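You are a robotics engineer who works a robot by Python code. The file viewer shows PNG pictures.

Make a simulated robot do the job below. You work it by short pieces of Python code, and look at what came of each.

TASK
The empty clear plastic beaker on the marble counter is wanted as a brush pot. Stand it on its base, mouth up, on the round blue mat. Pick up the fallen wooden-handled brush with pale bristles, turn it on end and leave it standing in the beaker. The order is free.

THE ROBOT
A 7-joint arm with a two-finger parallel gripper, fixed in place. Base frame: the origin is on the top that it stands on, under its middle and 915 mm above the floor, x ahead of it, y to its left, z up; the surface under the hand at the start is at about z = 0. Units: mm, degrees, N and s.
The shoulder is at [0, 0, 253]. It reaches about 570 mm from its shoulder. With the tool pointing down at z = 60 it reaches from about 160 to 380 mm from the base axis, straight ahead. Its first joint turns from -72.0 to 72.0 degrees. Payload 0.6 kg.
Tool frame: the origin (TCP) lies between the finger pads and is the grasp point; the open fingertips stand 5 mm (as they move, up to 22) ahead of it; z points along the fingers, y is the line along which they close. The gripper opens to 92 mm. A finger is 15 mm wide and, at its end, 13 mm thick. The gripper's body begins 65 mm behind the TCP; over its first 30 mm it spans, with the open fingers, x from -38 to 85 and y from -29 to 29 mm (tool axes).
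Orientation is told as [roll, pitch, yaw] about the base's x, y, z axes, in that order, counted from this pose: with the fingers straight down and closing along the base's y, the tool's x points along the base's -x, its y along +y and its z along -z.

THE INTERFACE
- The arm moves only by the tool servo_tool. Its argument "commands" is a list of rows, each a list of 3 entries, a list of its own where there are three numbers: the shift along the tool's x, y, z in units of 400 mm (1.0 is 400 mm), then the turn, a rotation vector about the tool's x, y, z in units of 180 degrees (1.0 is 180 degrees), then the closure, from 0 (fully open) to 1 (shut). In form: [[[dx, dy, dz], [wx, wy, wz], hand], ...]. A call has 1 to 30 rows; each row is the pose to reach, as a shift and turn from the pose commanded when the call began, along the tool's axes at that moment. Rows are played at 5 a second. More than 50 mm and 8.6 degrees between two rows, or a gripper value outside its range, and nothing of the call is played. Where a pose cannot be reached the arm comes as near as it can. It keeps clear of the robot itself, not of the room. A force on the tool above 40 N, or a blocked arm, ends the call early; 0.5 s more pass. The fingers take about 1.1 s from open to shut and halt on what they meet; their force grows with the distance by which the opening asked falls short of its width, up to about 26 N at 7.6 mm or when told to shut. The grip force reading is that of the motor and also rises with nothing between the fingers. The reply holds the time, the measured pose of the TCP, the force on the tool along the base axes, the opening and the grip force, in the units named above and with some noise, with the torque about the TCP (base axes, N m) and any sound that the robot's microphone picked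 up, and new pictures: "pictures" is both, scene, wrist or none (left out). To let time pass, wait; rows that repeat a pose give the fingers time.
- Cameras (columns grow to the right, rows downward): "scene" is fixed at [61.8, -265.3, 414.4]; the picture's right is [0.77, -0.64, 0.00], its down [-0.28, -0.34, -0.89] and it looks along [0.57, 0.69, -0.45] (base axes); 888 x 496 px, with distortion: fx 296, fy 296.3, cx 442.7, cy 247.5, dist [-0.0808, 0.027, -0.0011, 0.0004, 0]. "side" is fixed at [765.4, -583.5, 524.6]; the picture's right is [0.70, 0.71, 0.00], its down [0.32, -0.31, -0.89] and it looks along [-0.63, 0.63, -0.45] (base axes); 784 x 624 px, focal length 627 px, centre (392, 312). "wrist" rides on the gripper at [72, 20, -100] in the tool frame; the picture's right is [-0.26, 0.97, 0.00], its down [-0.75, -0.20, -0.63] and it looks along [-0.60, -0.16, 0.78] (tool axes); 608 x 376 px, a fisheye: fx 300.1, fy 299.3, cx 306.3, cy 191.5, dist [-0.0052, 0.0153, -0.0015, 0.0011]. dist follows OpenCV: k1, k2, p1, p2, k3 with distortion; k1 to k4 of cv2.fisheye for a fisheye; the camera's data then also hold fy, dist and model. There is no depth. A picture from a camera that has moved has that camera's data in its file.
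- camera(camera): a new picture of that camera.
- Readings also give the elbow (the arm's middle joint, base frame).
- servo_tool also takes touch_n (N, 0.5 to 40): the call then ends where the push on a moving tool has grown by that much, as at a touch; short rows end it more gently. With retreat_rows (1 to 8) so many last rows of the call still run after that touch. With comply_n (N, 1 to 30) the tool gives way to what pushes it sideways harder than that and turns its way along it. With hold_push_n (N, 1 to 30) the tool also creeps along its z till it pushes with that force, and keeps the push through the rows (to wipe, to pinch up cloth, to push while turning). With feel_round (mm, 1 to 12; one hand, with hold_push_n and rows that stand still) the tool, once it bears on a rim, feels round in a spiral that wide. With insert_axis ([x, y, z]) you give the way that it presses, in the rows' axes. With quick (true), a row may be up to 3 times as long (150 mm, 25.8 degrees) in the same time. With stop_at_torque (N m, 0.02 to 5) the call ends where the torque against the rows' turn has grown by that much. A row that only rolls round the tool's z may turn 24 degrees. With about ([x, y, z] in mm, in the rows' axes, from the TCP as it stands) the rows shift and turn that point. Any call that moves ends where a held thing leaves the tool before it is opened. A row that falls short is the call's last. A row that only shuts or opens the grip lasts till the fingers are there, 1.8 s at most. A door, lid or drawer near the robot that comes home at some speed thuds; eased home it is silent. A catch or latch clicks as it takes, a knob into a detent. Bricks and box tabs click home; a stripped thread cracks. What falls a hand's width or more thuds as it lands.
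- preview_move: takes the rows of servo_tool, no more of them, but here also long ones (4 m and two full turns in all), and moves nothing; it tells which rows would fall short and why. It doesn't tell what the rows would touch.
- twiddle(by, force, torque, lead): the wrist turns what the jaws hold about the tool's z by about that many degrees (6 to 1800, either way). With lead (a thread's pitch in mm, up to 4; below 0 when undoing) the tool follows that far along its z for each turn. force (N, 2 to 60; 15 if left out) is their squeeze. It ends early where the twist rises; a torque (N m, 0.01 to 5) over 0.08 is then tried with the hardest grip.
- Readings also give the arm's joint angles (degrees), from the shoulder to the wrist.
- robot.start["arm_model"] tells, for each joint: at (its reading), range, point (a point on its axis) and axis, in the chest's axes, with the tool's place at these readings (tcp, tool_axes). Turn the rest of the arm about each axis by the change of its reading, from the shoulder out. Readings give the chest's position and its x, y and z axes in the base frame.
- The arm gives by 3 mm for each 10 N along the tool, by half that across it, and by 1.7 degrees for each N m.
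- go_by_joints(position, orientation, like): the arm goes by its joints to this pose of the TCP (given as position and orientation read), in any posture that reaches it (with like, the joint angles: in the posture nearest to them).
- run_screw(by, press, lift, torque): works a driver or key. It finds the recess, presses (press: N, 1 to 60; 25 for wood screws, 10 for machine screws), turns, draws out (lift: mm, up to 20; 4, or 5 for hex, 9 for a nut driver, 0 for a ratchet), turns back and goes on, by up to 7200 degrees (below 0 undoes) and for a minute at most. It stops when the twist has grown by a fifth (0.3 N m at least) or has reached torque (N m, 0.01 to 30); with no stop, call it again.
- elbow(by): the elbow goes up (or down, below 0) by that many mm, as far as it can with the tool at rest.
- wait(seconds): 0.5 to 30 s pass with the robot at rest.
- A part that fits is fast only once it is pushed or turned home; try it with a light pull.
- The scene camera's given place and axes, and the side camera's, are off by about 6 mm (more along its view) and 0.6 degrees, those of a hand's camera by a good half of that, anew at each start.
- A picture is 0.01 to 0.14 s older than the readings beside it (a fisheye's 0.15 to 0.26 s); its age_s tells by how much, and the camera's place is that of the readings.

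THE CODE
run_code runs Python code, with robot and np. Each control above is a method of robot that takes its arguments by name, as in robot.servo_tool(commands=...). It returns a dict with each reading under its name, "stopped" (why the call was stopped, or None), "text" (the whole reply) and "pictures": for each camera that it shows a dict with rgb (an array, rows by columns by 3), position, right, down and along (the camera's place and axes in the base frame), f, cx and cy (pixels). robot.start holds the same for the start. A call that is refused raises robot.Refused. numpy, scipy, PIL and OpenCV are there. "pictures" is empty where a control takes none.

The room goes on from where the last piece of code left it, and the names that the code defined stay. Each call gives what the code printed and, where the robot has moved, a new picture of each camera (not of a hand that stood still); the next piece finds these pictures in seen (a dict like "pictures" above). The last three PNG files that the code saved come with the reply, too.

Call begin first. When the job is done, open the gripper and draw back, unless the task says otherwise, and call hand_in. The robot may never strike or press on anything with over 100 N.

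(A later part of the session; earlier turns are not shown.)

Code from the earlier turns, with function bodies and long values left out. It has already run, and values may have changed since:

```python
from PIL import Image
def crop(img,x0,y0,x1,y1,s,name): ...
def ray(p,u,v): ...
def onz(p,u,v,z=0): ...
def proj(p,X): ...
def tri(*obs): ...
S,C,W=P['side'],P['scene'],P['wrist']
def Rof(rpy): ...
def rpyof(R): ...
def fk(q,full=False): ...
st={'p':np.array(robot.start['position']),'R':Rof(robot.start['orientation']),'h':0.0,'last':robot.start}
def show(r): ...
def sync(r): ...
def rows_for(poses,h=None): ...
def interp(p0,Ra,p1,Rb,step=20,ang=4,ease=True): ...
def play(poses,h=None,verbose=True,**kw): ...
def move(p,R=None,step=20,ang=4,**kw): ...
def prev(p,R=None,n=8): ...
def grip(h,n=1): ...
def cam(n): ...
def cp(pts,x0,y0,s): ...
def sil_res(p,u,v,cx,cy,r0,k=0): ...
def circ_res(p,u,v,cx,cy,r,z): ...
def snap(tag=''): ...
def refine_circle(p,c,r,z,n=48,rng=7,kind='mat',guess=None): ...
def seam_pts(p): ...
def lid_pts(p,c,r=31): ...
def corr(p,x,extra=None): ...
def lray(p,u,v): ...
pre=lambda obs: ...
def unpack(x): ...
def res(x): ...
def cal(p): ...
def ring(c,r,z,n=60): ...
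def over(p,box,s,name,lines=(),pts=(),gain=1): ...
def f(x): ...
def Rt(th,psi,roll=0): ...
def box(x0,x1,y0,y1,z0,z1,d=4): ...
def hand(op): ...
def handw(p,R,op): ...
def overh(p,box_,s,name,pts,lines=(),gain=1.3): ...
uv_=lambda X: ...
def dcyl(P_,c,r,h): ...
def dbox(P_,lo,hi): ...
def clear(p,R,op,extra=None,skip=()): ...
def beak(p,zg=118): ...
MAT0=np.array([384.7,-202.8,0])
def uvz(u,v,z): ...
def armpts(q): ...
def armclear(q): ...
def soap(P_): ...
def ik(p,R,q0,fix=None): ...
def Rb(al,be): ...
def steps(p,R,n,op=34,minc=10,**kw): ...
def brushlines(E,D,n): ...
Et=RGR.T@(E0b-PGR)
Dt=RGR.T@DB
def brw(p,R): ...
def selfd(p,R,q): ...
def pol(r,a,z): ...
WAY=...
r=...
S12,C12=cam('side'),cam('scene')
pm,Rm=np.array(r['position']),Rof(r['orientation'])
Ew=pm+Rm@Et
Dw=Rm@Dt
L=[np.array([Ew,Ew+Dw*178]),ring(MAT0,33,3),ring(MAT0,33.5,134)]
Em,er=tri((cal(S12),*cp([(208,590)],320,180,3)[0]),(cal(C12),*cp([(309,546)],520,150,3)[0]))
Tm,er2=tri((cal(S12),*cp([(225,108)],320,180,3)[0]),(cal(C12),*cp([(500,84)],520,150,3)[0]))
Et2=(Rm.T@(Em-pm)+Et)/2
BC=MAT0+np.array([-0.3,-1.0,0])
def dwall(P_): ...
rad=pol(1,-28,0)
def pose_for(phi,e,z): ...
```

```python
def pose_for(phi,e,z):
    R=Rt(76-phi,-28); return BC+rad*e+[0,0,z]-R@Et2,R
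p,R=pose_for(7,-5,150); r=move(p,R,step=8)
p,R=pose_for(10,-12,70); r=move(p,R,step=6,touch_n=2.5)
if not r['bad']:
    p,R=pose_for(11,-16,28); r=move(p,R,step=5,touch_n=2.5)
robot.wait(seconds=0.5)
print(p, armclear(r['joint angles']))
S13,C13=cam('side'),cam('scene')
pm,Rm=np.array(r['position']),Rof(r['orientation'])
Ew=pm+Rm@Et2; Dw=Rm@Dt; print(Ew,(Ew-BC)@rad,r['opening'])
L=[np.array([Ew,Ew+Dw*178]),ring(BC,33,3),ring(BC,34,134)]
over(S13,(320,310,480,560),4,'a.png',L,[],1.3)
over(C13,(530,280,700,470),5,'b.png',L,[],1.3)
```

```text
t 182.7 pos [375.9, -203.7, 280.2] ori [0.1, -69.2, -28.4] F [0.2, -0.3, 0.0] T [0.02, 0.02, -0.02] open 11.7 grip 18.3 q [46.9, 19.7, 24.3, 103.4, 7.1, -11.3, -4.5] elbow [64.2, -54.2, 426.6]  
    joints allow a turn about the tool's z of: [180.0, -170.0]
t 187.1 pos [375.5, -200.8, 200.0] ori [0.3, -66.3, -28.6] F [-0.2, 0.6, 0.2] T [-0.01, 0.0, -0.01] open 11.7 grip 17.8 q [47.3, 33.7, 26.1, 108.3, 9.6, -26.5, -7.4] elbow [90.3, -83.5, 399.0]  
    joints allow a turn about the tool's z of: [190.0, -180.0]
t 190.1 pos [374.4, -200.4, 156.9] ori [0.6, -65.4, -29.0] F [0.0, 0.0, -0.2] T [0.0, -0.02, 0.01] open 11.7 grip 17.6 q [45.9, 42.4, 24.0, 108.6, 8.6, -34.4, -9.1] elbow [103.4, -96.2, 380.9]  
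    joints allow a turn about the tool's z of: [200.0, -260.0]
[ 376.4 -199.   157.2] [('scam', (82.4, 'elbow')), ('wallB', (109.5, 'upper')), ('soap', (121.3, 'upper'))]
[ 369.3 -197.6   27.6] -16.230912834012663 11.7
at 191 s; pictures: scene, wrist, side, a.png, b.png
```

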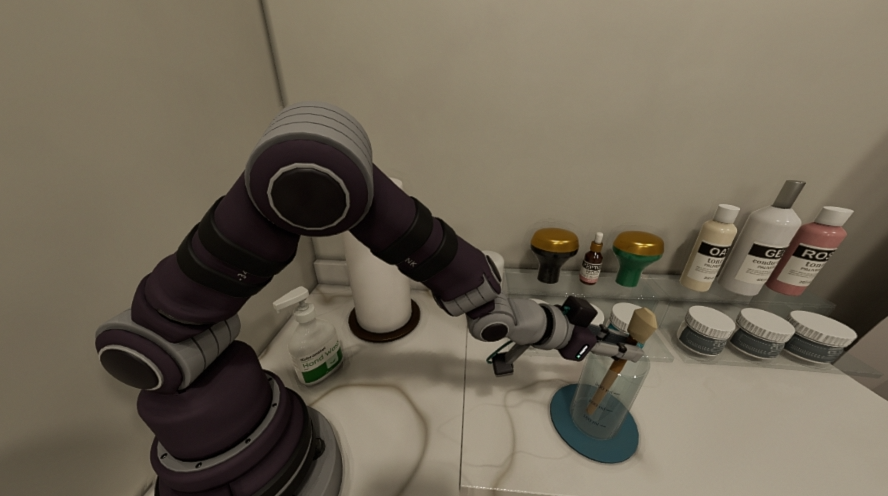

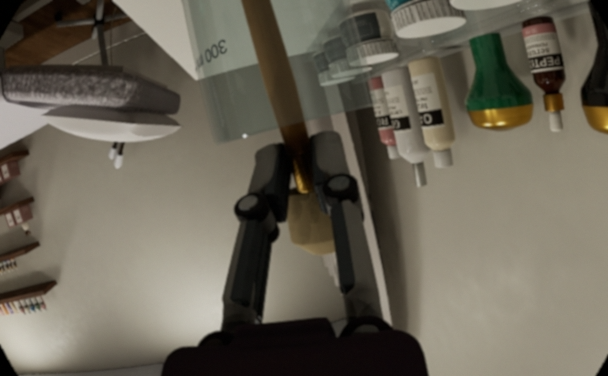

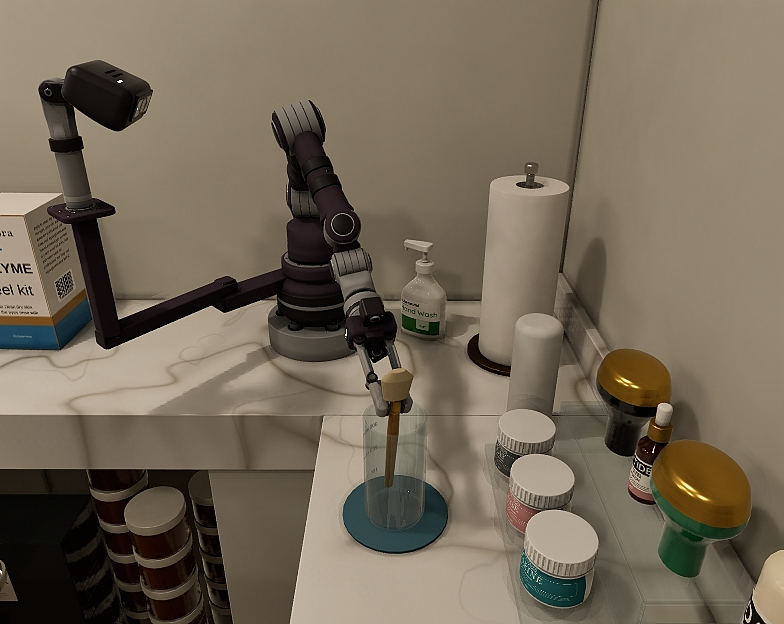

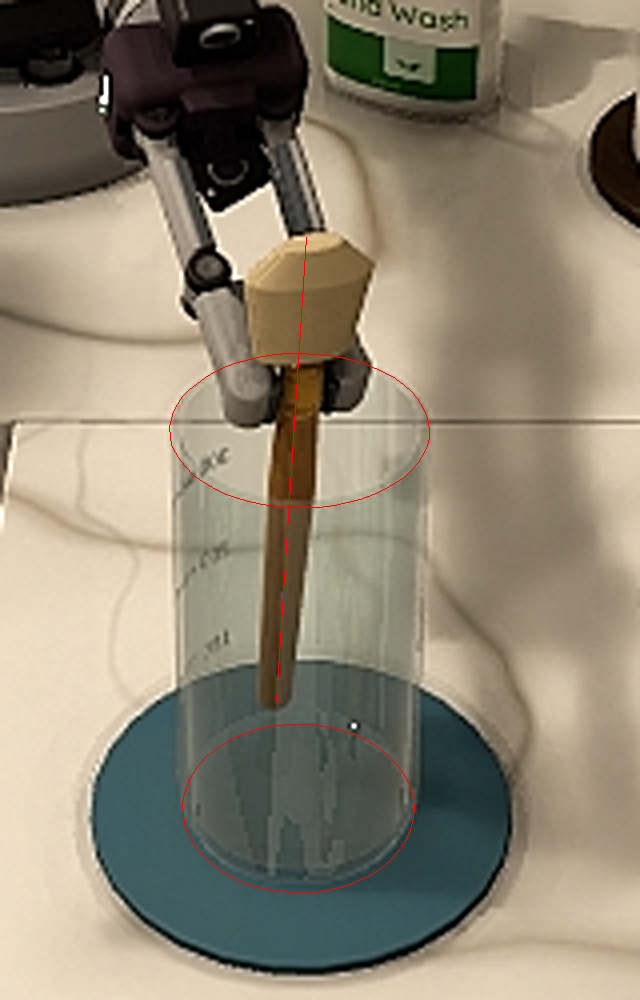

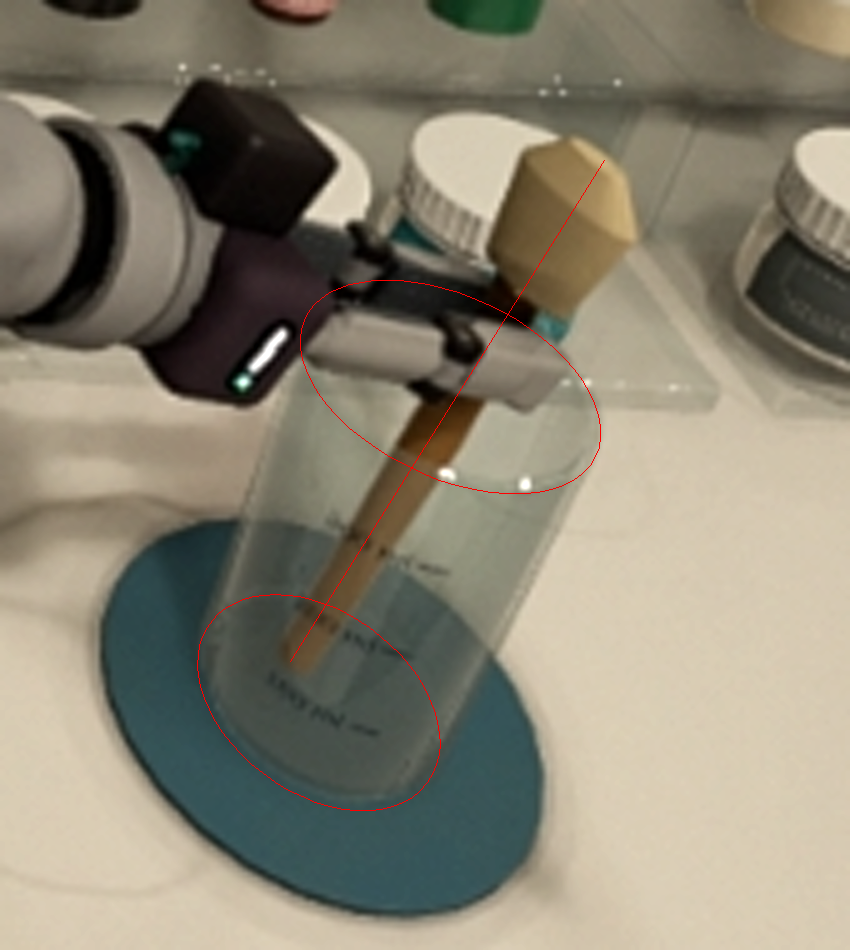

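```python
latM=np.cross([0,0,1],rad)
r=move(st['p']+latM*1.8)
r=play(interp(st['p'],st['R'],st['p']-[0,0,15],st['R'],1.2,4,False),touch_n=1.5)
r=robot.wait(seconds=0.6);show(r)
S13,C13,W13=cam('side'),cam('scene'),cam('wrist')
pm,Rm=np.array(r['position']),Rof(r['orientation'])
Ew=pm+Rm@Et2; Dw=Rm@Dt; print(Ew,(Ew-BC)@rad,(Ew-BC)@latM,[round(float(dwall(np.vstack(list(handw(pm,Rm,op).values())))),1) for op in(12,19)])
L=[np.array([Ew,Ew+Dw*178]),ring(BC,33,3),ring(BC,34,134)]
over(S13,(320,310,480,560),4,'a.png',L,[],1.3)
over(C13,(530,280,700,470),5,'b.png',L,[],1.3)
over(W13,(130,0,480,300),3,'c.png',L,[],1.3)
```

```text
t 191.1 pos [376.1, -198.2, 155.9] ori [0.7, -65.3, -29.2] F [-0.2, 0.2, -0.9] T [-0.02, -0.02, 0.02] open 11.7 grip 18.0 q [45.5, 42.3, 24.2, 108.8, 9.3, -34.6, -8.6] elbow [108.9, -97.6, 379.2]  
    joints allow a turn about the tool's z of: [200.0, -180.0]
t 194.0 pos [375.0, -198.8, 142.9] ori [0.7, -65.3, -28.9] F [-0.5, -0.9, -0.2] T [0.01, 0.01, 0.02] open 11.7 grip 17.8 q [44.9, 45.8, 23.3, 108.2, 8.7, -37.5, -9.4] elbow [113.0, -99.6, 368.7]  
    joints allow a turn about the tool's z of: [200.0, -260.0]
t 194.6 pos [375.0, -198.8, 142.8] ori [0.7, -65.3, -28.9] F [-0.4, 0.2, 0.7] T [-0.03, -0.01, 0.0] open 11.7 grip 17.7 q [44.9, 45.8, 23.3, 108.2, 8.7, -37.5, -9.4] elbow [113.0, -99.6, 368.7]  
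    mean force: [-0.17, 0.1, 0.27]
[ 369.8 -195.8   13.5] -16.67691741479673 0.2179333335175222 [2.6, 1.0]
at 195 s; pictures: scene, wrist, side, a.png, b.png, c.png
```

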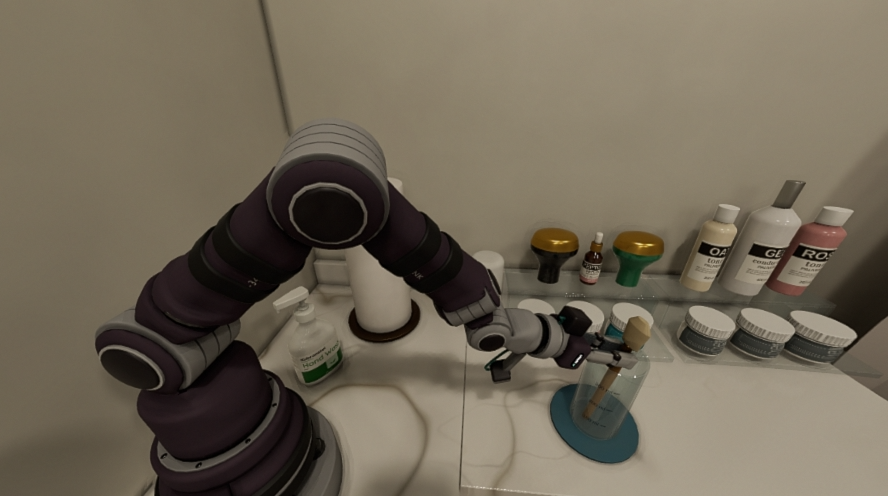

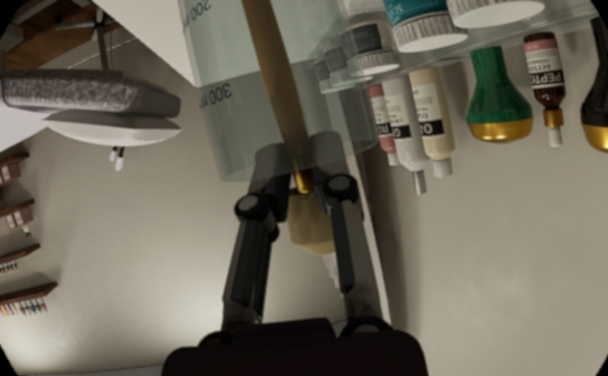

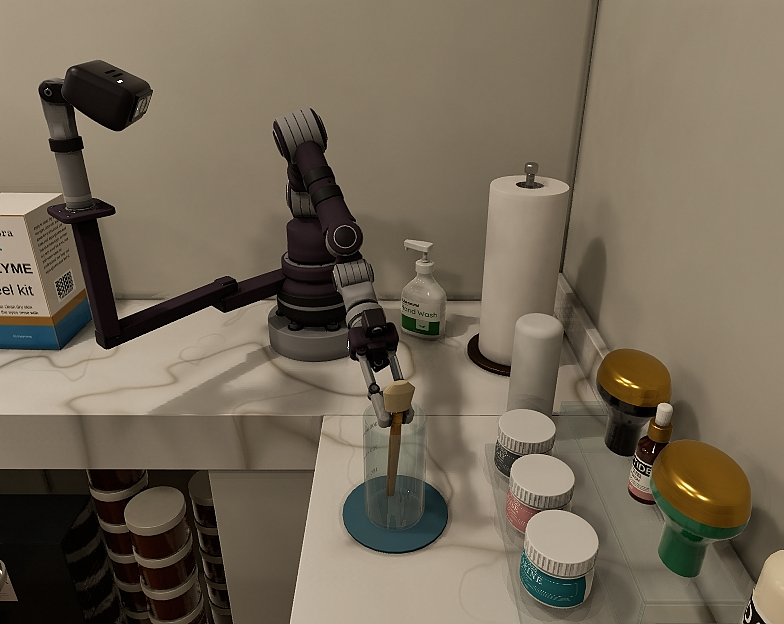

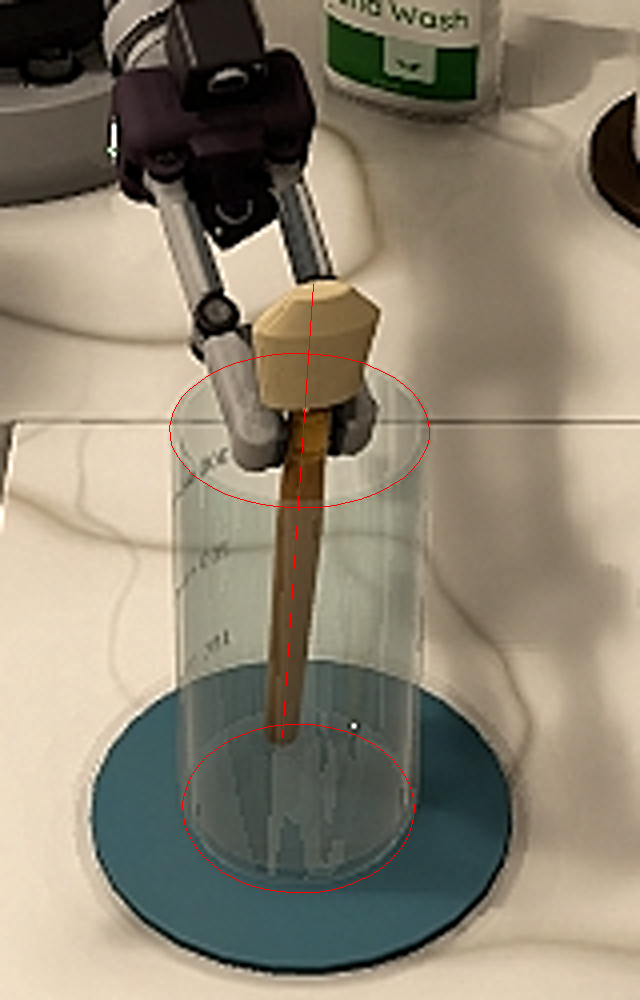

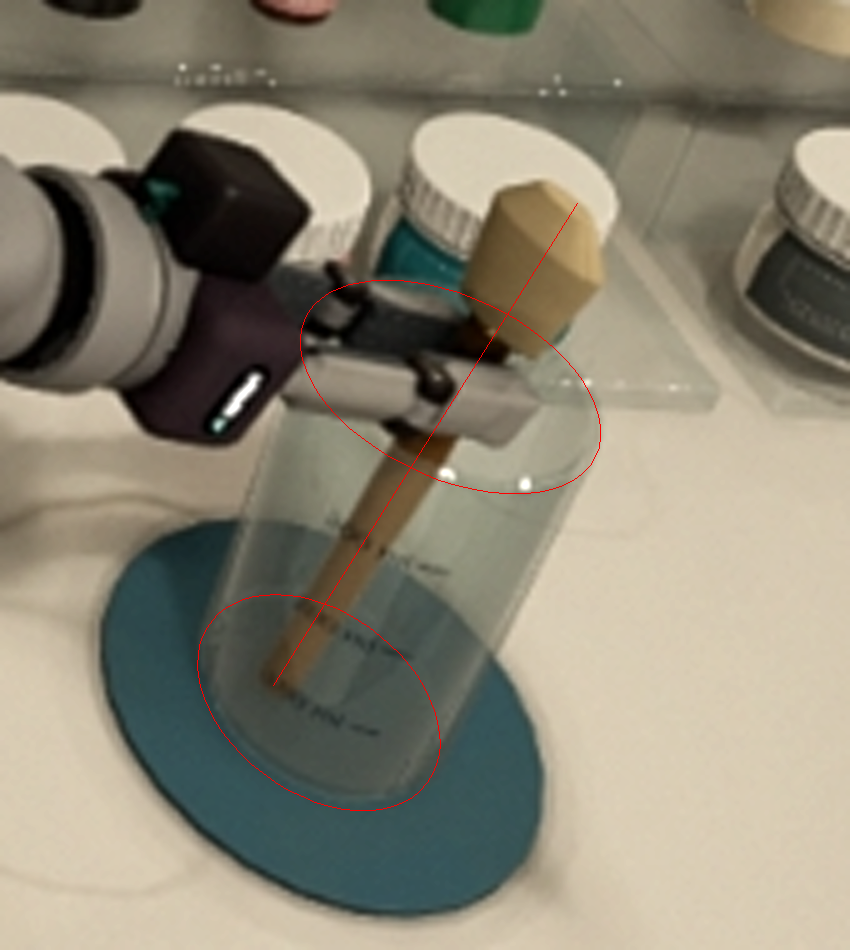

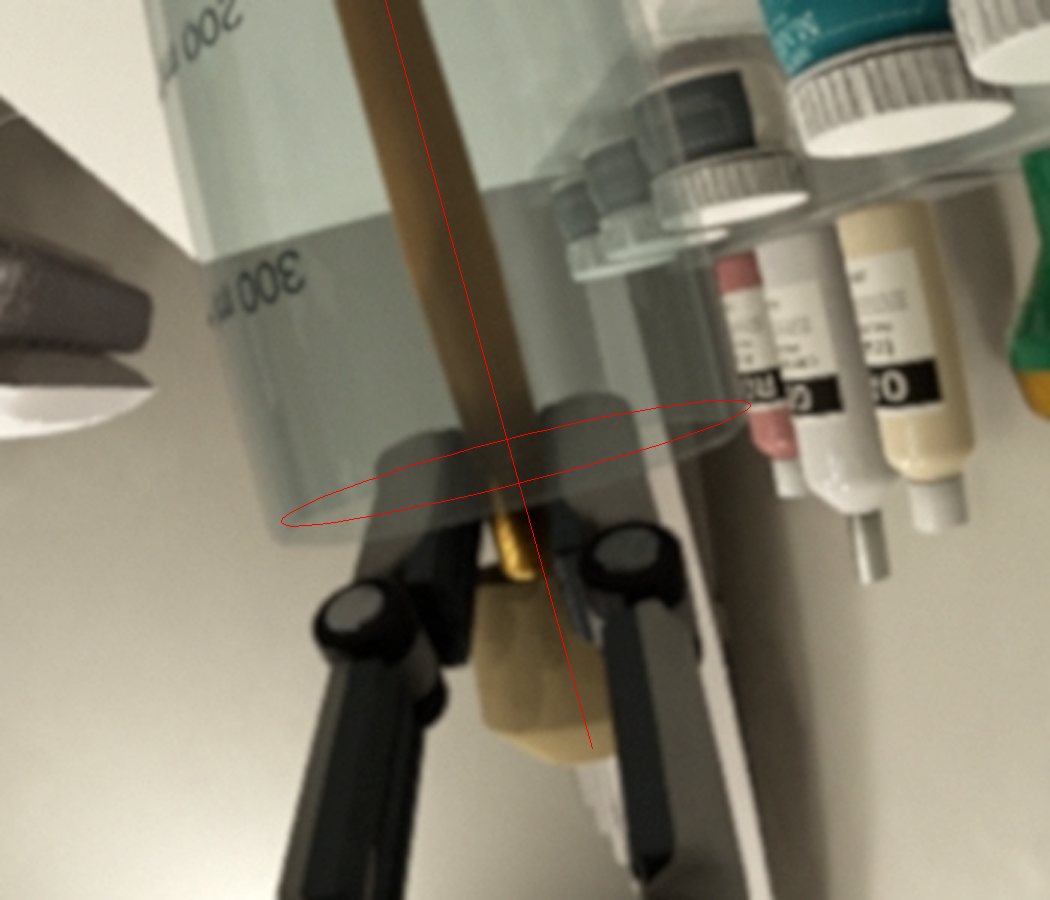

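```python
r=grip(1-19/92,3)
r=robot.wait(seconds=1.5);show(r)
S14,C14,W14=cam('side'),cam('scene'),cam('wrist')
L=[ring(BC,33,3),ring(BC,34,134)]
over(S14,(320,310,480,560),4,'a.png',L,[],1.3)
over(C14,(530,280,700,470),5,'b.png',L,[],1.3)
```

```text
t 195.7 pos [375.0, -198.8, 142.8] ori [-0.5, -65.2, -27.9] F [0.3, 0.1, -0.3] T [-0.02, 0.0, -0.02] open 19.1 grip 0.1 q [44.6, 45.7, 23.3, 108.2, 9.3, -37.4, -9.4] elbow [112.3, -97.0, 371.8]  
    mean force: [-0.29, 0.25, 0.08] | joints allow a turn about the tool's z of: [200.0, -260.0]
t 197.2 pos [375.0, -198.8, 142.8] ori [-0.5, -65.2, -27.9] F [-0.3, -0.4, -0.7] T [-0.02, -0.02, 0.0] open 19.1 grip 0.1 q [44.6, 45.7, 23.3, 108.2, 9.2, -37.4, -9.4] elbow [112.3, -97.0, 371.8]  
    mean force: [-0.02, 0.09, 0.17]
at 197 s; pictures: scene, wrist, side, a.png, b.png
```

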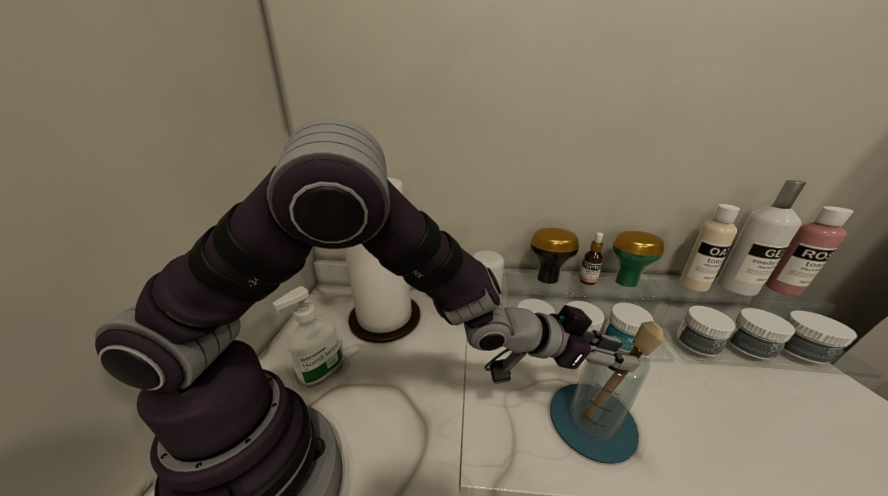

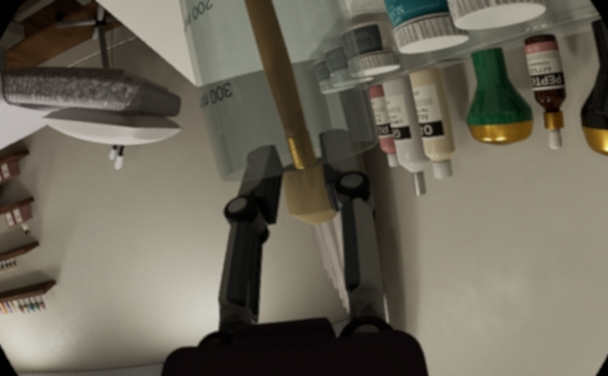

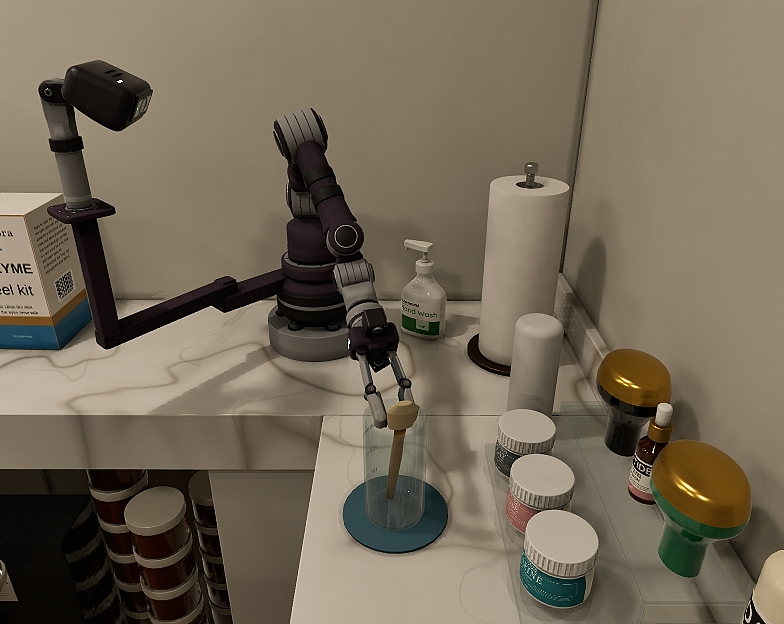

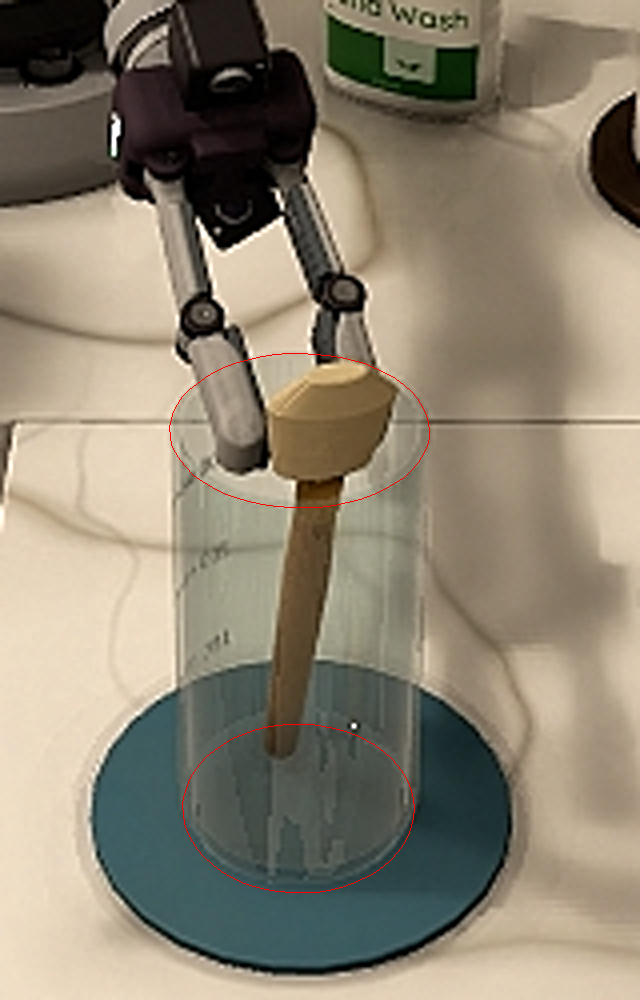

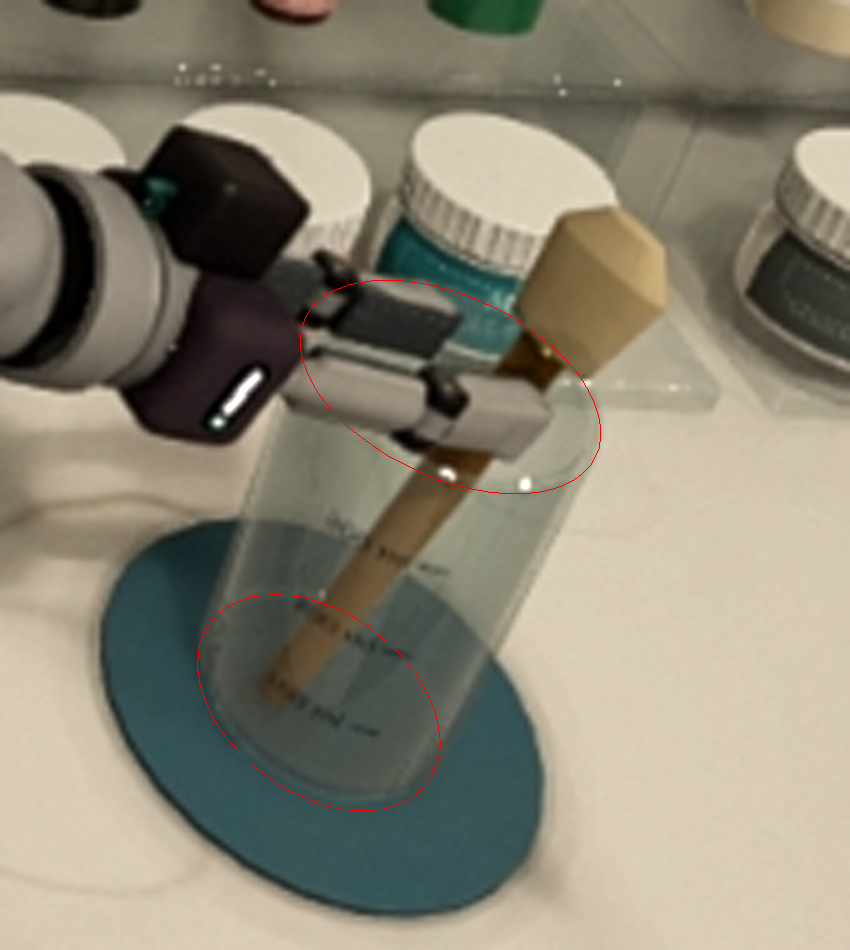

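```python
r=move(st['p']-rad*14+[0,0,16],step=3)
r=move(st['p']-rad*25+[0,0,45],step=8)
r=steps(pol(320,-18,260),Rt(35,-18),2,step=15,ang=4)
r=grip(0,1)
r=steps(pol(265,-15,280),Rt(12,-15),1,step=15,ang=4)
r=robot.wait(seconds=5);show(r)
S15,C15,W15=cam('side'),cam('scene'),cam('wrist')
L=[ring(BC,33,3),ring(BC,34,134)]
over(S15,(320,340,480,560),4,'a.png',L,[],1.3)
over(C15,(530,280,700,470),5,'b.png',L,[],1.3)
d=np.abs(S['rgb'].astype(float)-S15['rgb']).mean(2); d2=np.abs(C['rgb'].astype(float)-C15['rgb']).mean(2)
Image.fromarray(np.clip(np.vstack([np.pad(d,((0,0),(0,104))),d2])*4,0,255).astype(np.uint8)).save('c.png')
```

```text
t 199.9 pos [362.9, -191.7, 157.8] ori [-0.4, -65.2, -28.1] F [-0.1, -0.1, 0.0] T [0.03, 0.01, -0.01] open 19.1 grip 0.0 q [45.7, 39.3, 24.2, 114.2, 10.0, -36.9, -7.1] elbow [102.7, -89.4, 386.9]  
    joints allow a turn about the tool's z of: [190.0, -180.0]
t 202.4 pos [340.5, -180.5, 204.0] ori [-0.5, -65.2, -28.0] F [0.4, 0.2, -0.1] T [0.0, -0.02, 0.02] open 19.1 grip 0.0 q [48.4, 22.8, 25.9, 123.6, 9.1, -30.0, -2.8] elbow [69.0, -62.6, 420.4]  
    joints allow a turn about the tool's z of: [180.0, -170.0]
[ 128.4 -326.1  232. ] q [ 48.7   6.2  28.1 119.3   4.4   5.1  -1.5] [('wallB', (109.5, 'upper')), ('soap', (121.3, 'upper'))] F [0.8, 0.0, -0.6]
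[ 141.7 -282.6  260.4] q [ 47.    0.3  29.3 106.2   0.9  38.6   0. ] [('wallB', (109.5, 'upper')), ('soap', (121.3, 'upper'))] F [0.6, 0.3, -0.1]
t 207.4 pos [300.0, -99.6, 260.3] ori [-0.2, -34.9, -18.4] F [0.0, 1.3, 0.0] T [0.01, -0.02, -0.01] open 91.8 grip 0.1 q [47.0, 0.3, 29.4, 106.1, 0.9, 38.7, -0.1] elbow [22.7, -8.4, 443.4]  
    mean force: [0.03, 0.09, 0.12] | joints allow a turn about the tool's z of: [170.0, -170.0]
[ 131.5 -226.6  279.4] q [40.2  4.1 29.9 87.5 13.1 76.4 -8.2] [('wallB', (109.5, 'upper')), ('soap', (121.3, 'upper'))] F [0.0, -0.3, -0.1]
t 214.7 pos [253.2, -67.3, 279.4] ori [0.0, -12.2, -15.3] F [0.3, -0.3, 0.0] T [0.01, 0.01, 0.04] open 91.8 grip 0.1 q [40.2, 4.1, 29.9, 87.6, 13.1, 76.3, -8.2] elbow [33.9, -14.0, 439.4]  
    mean force: [-0.01, 0.01, -0.09]
at 215 s; pictures: scene, wrist, side, a.png, b.png, c.png
```

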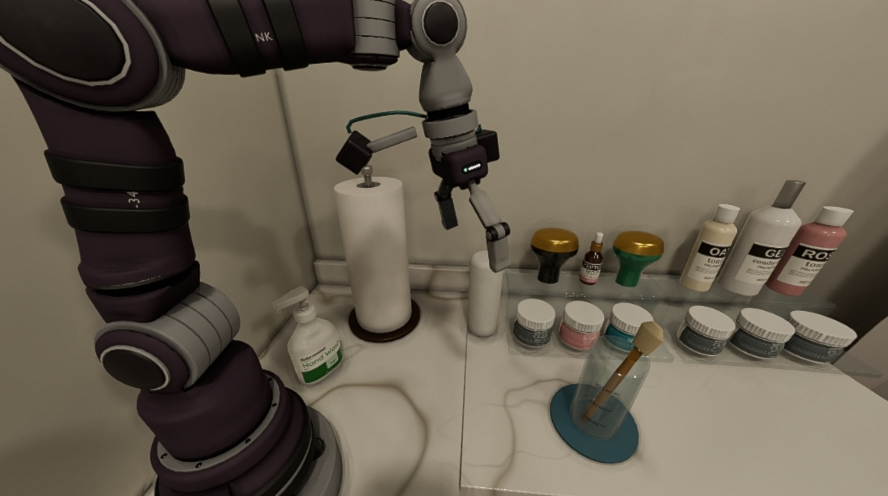

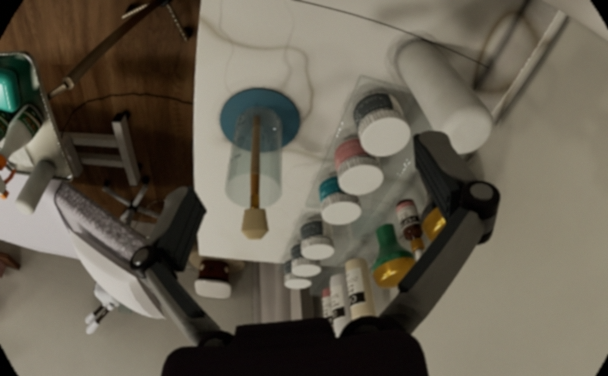

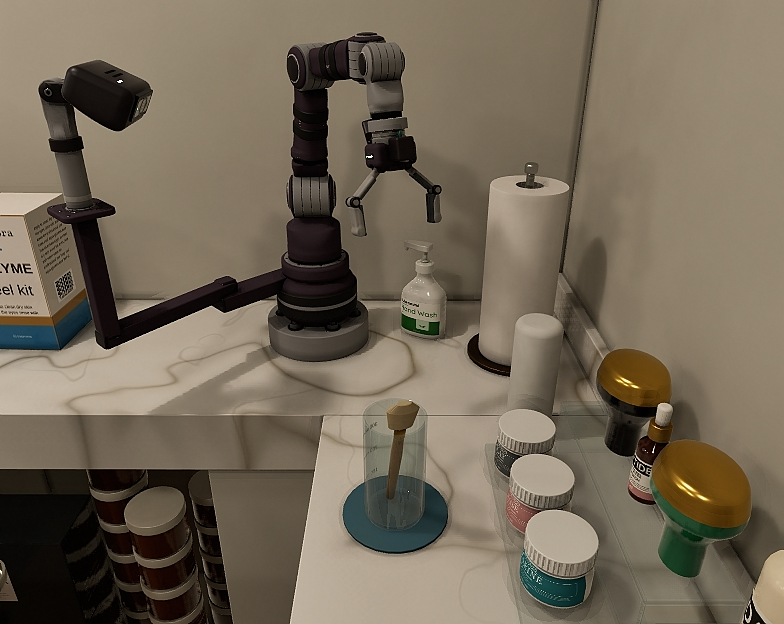

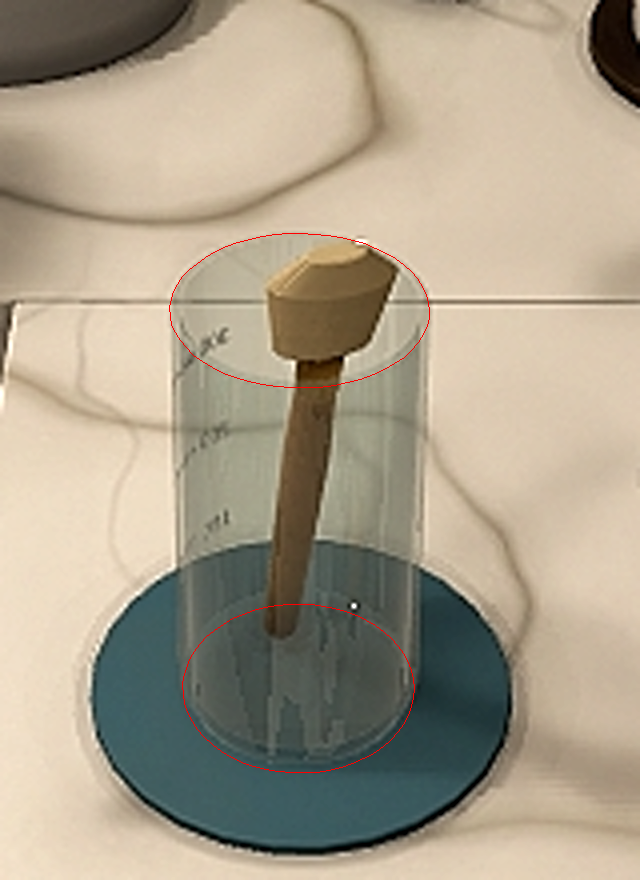

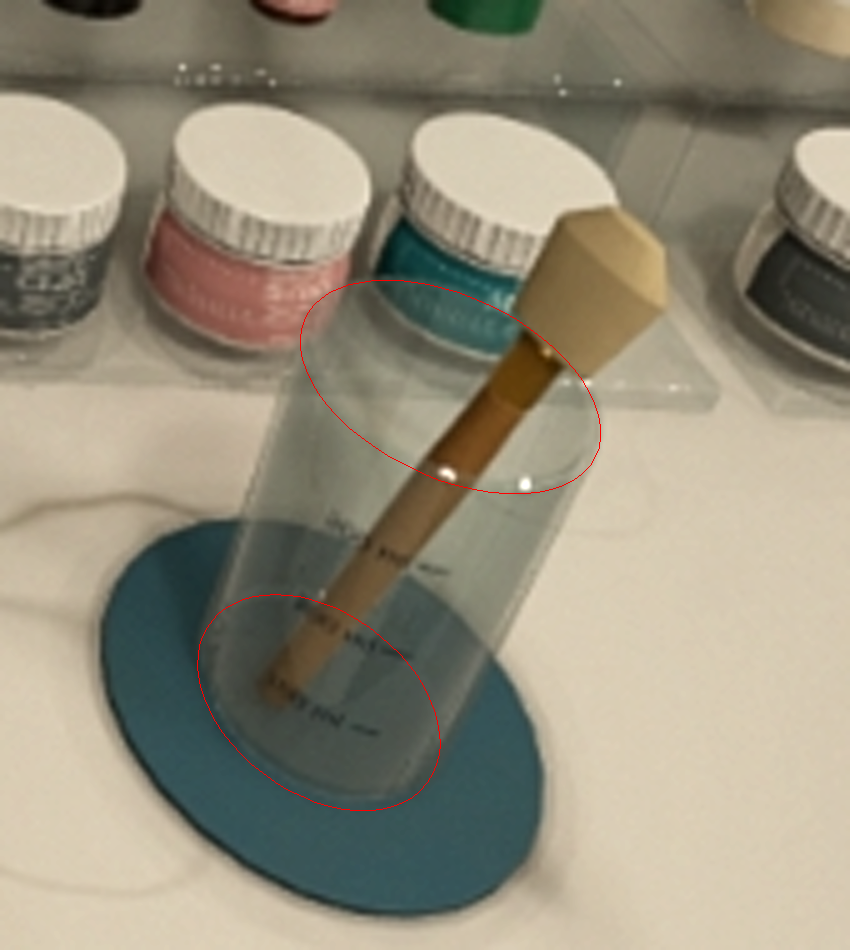

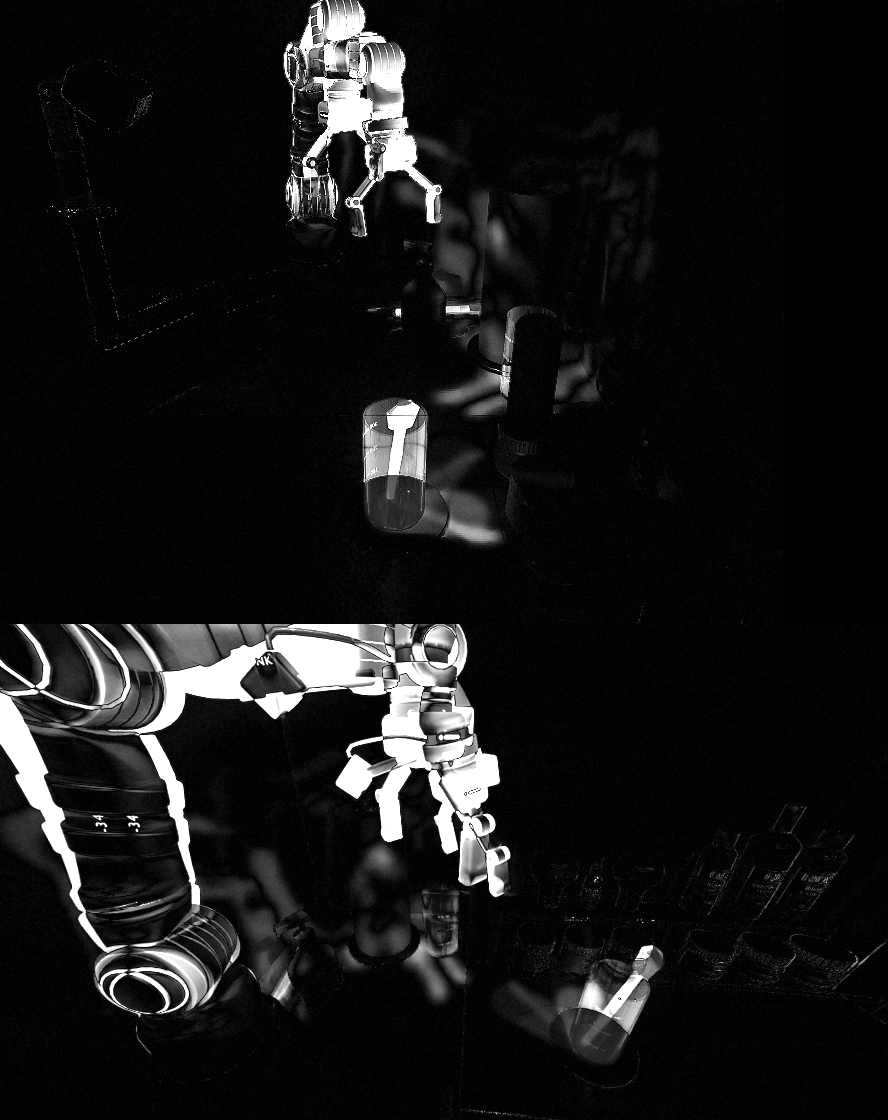

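Request:
hand_in()

```text
Handed in.
```

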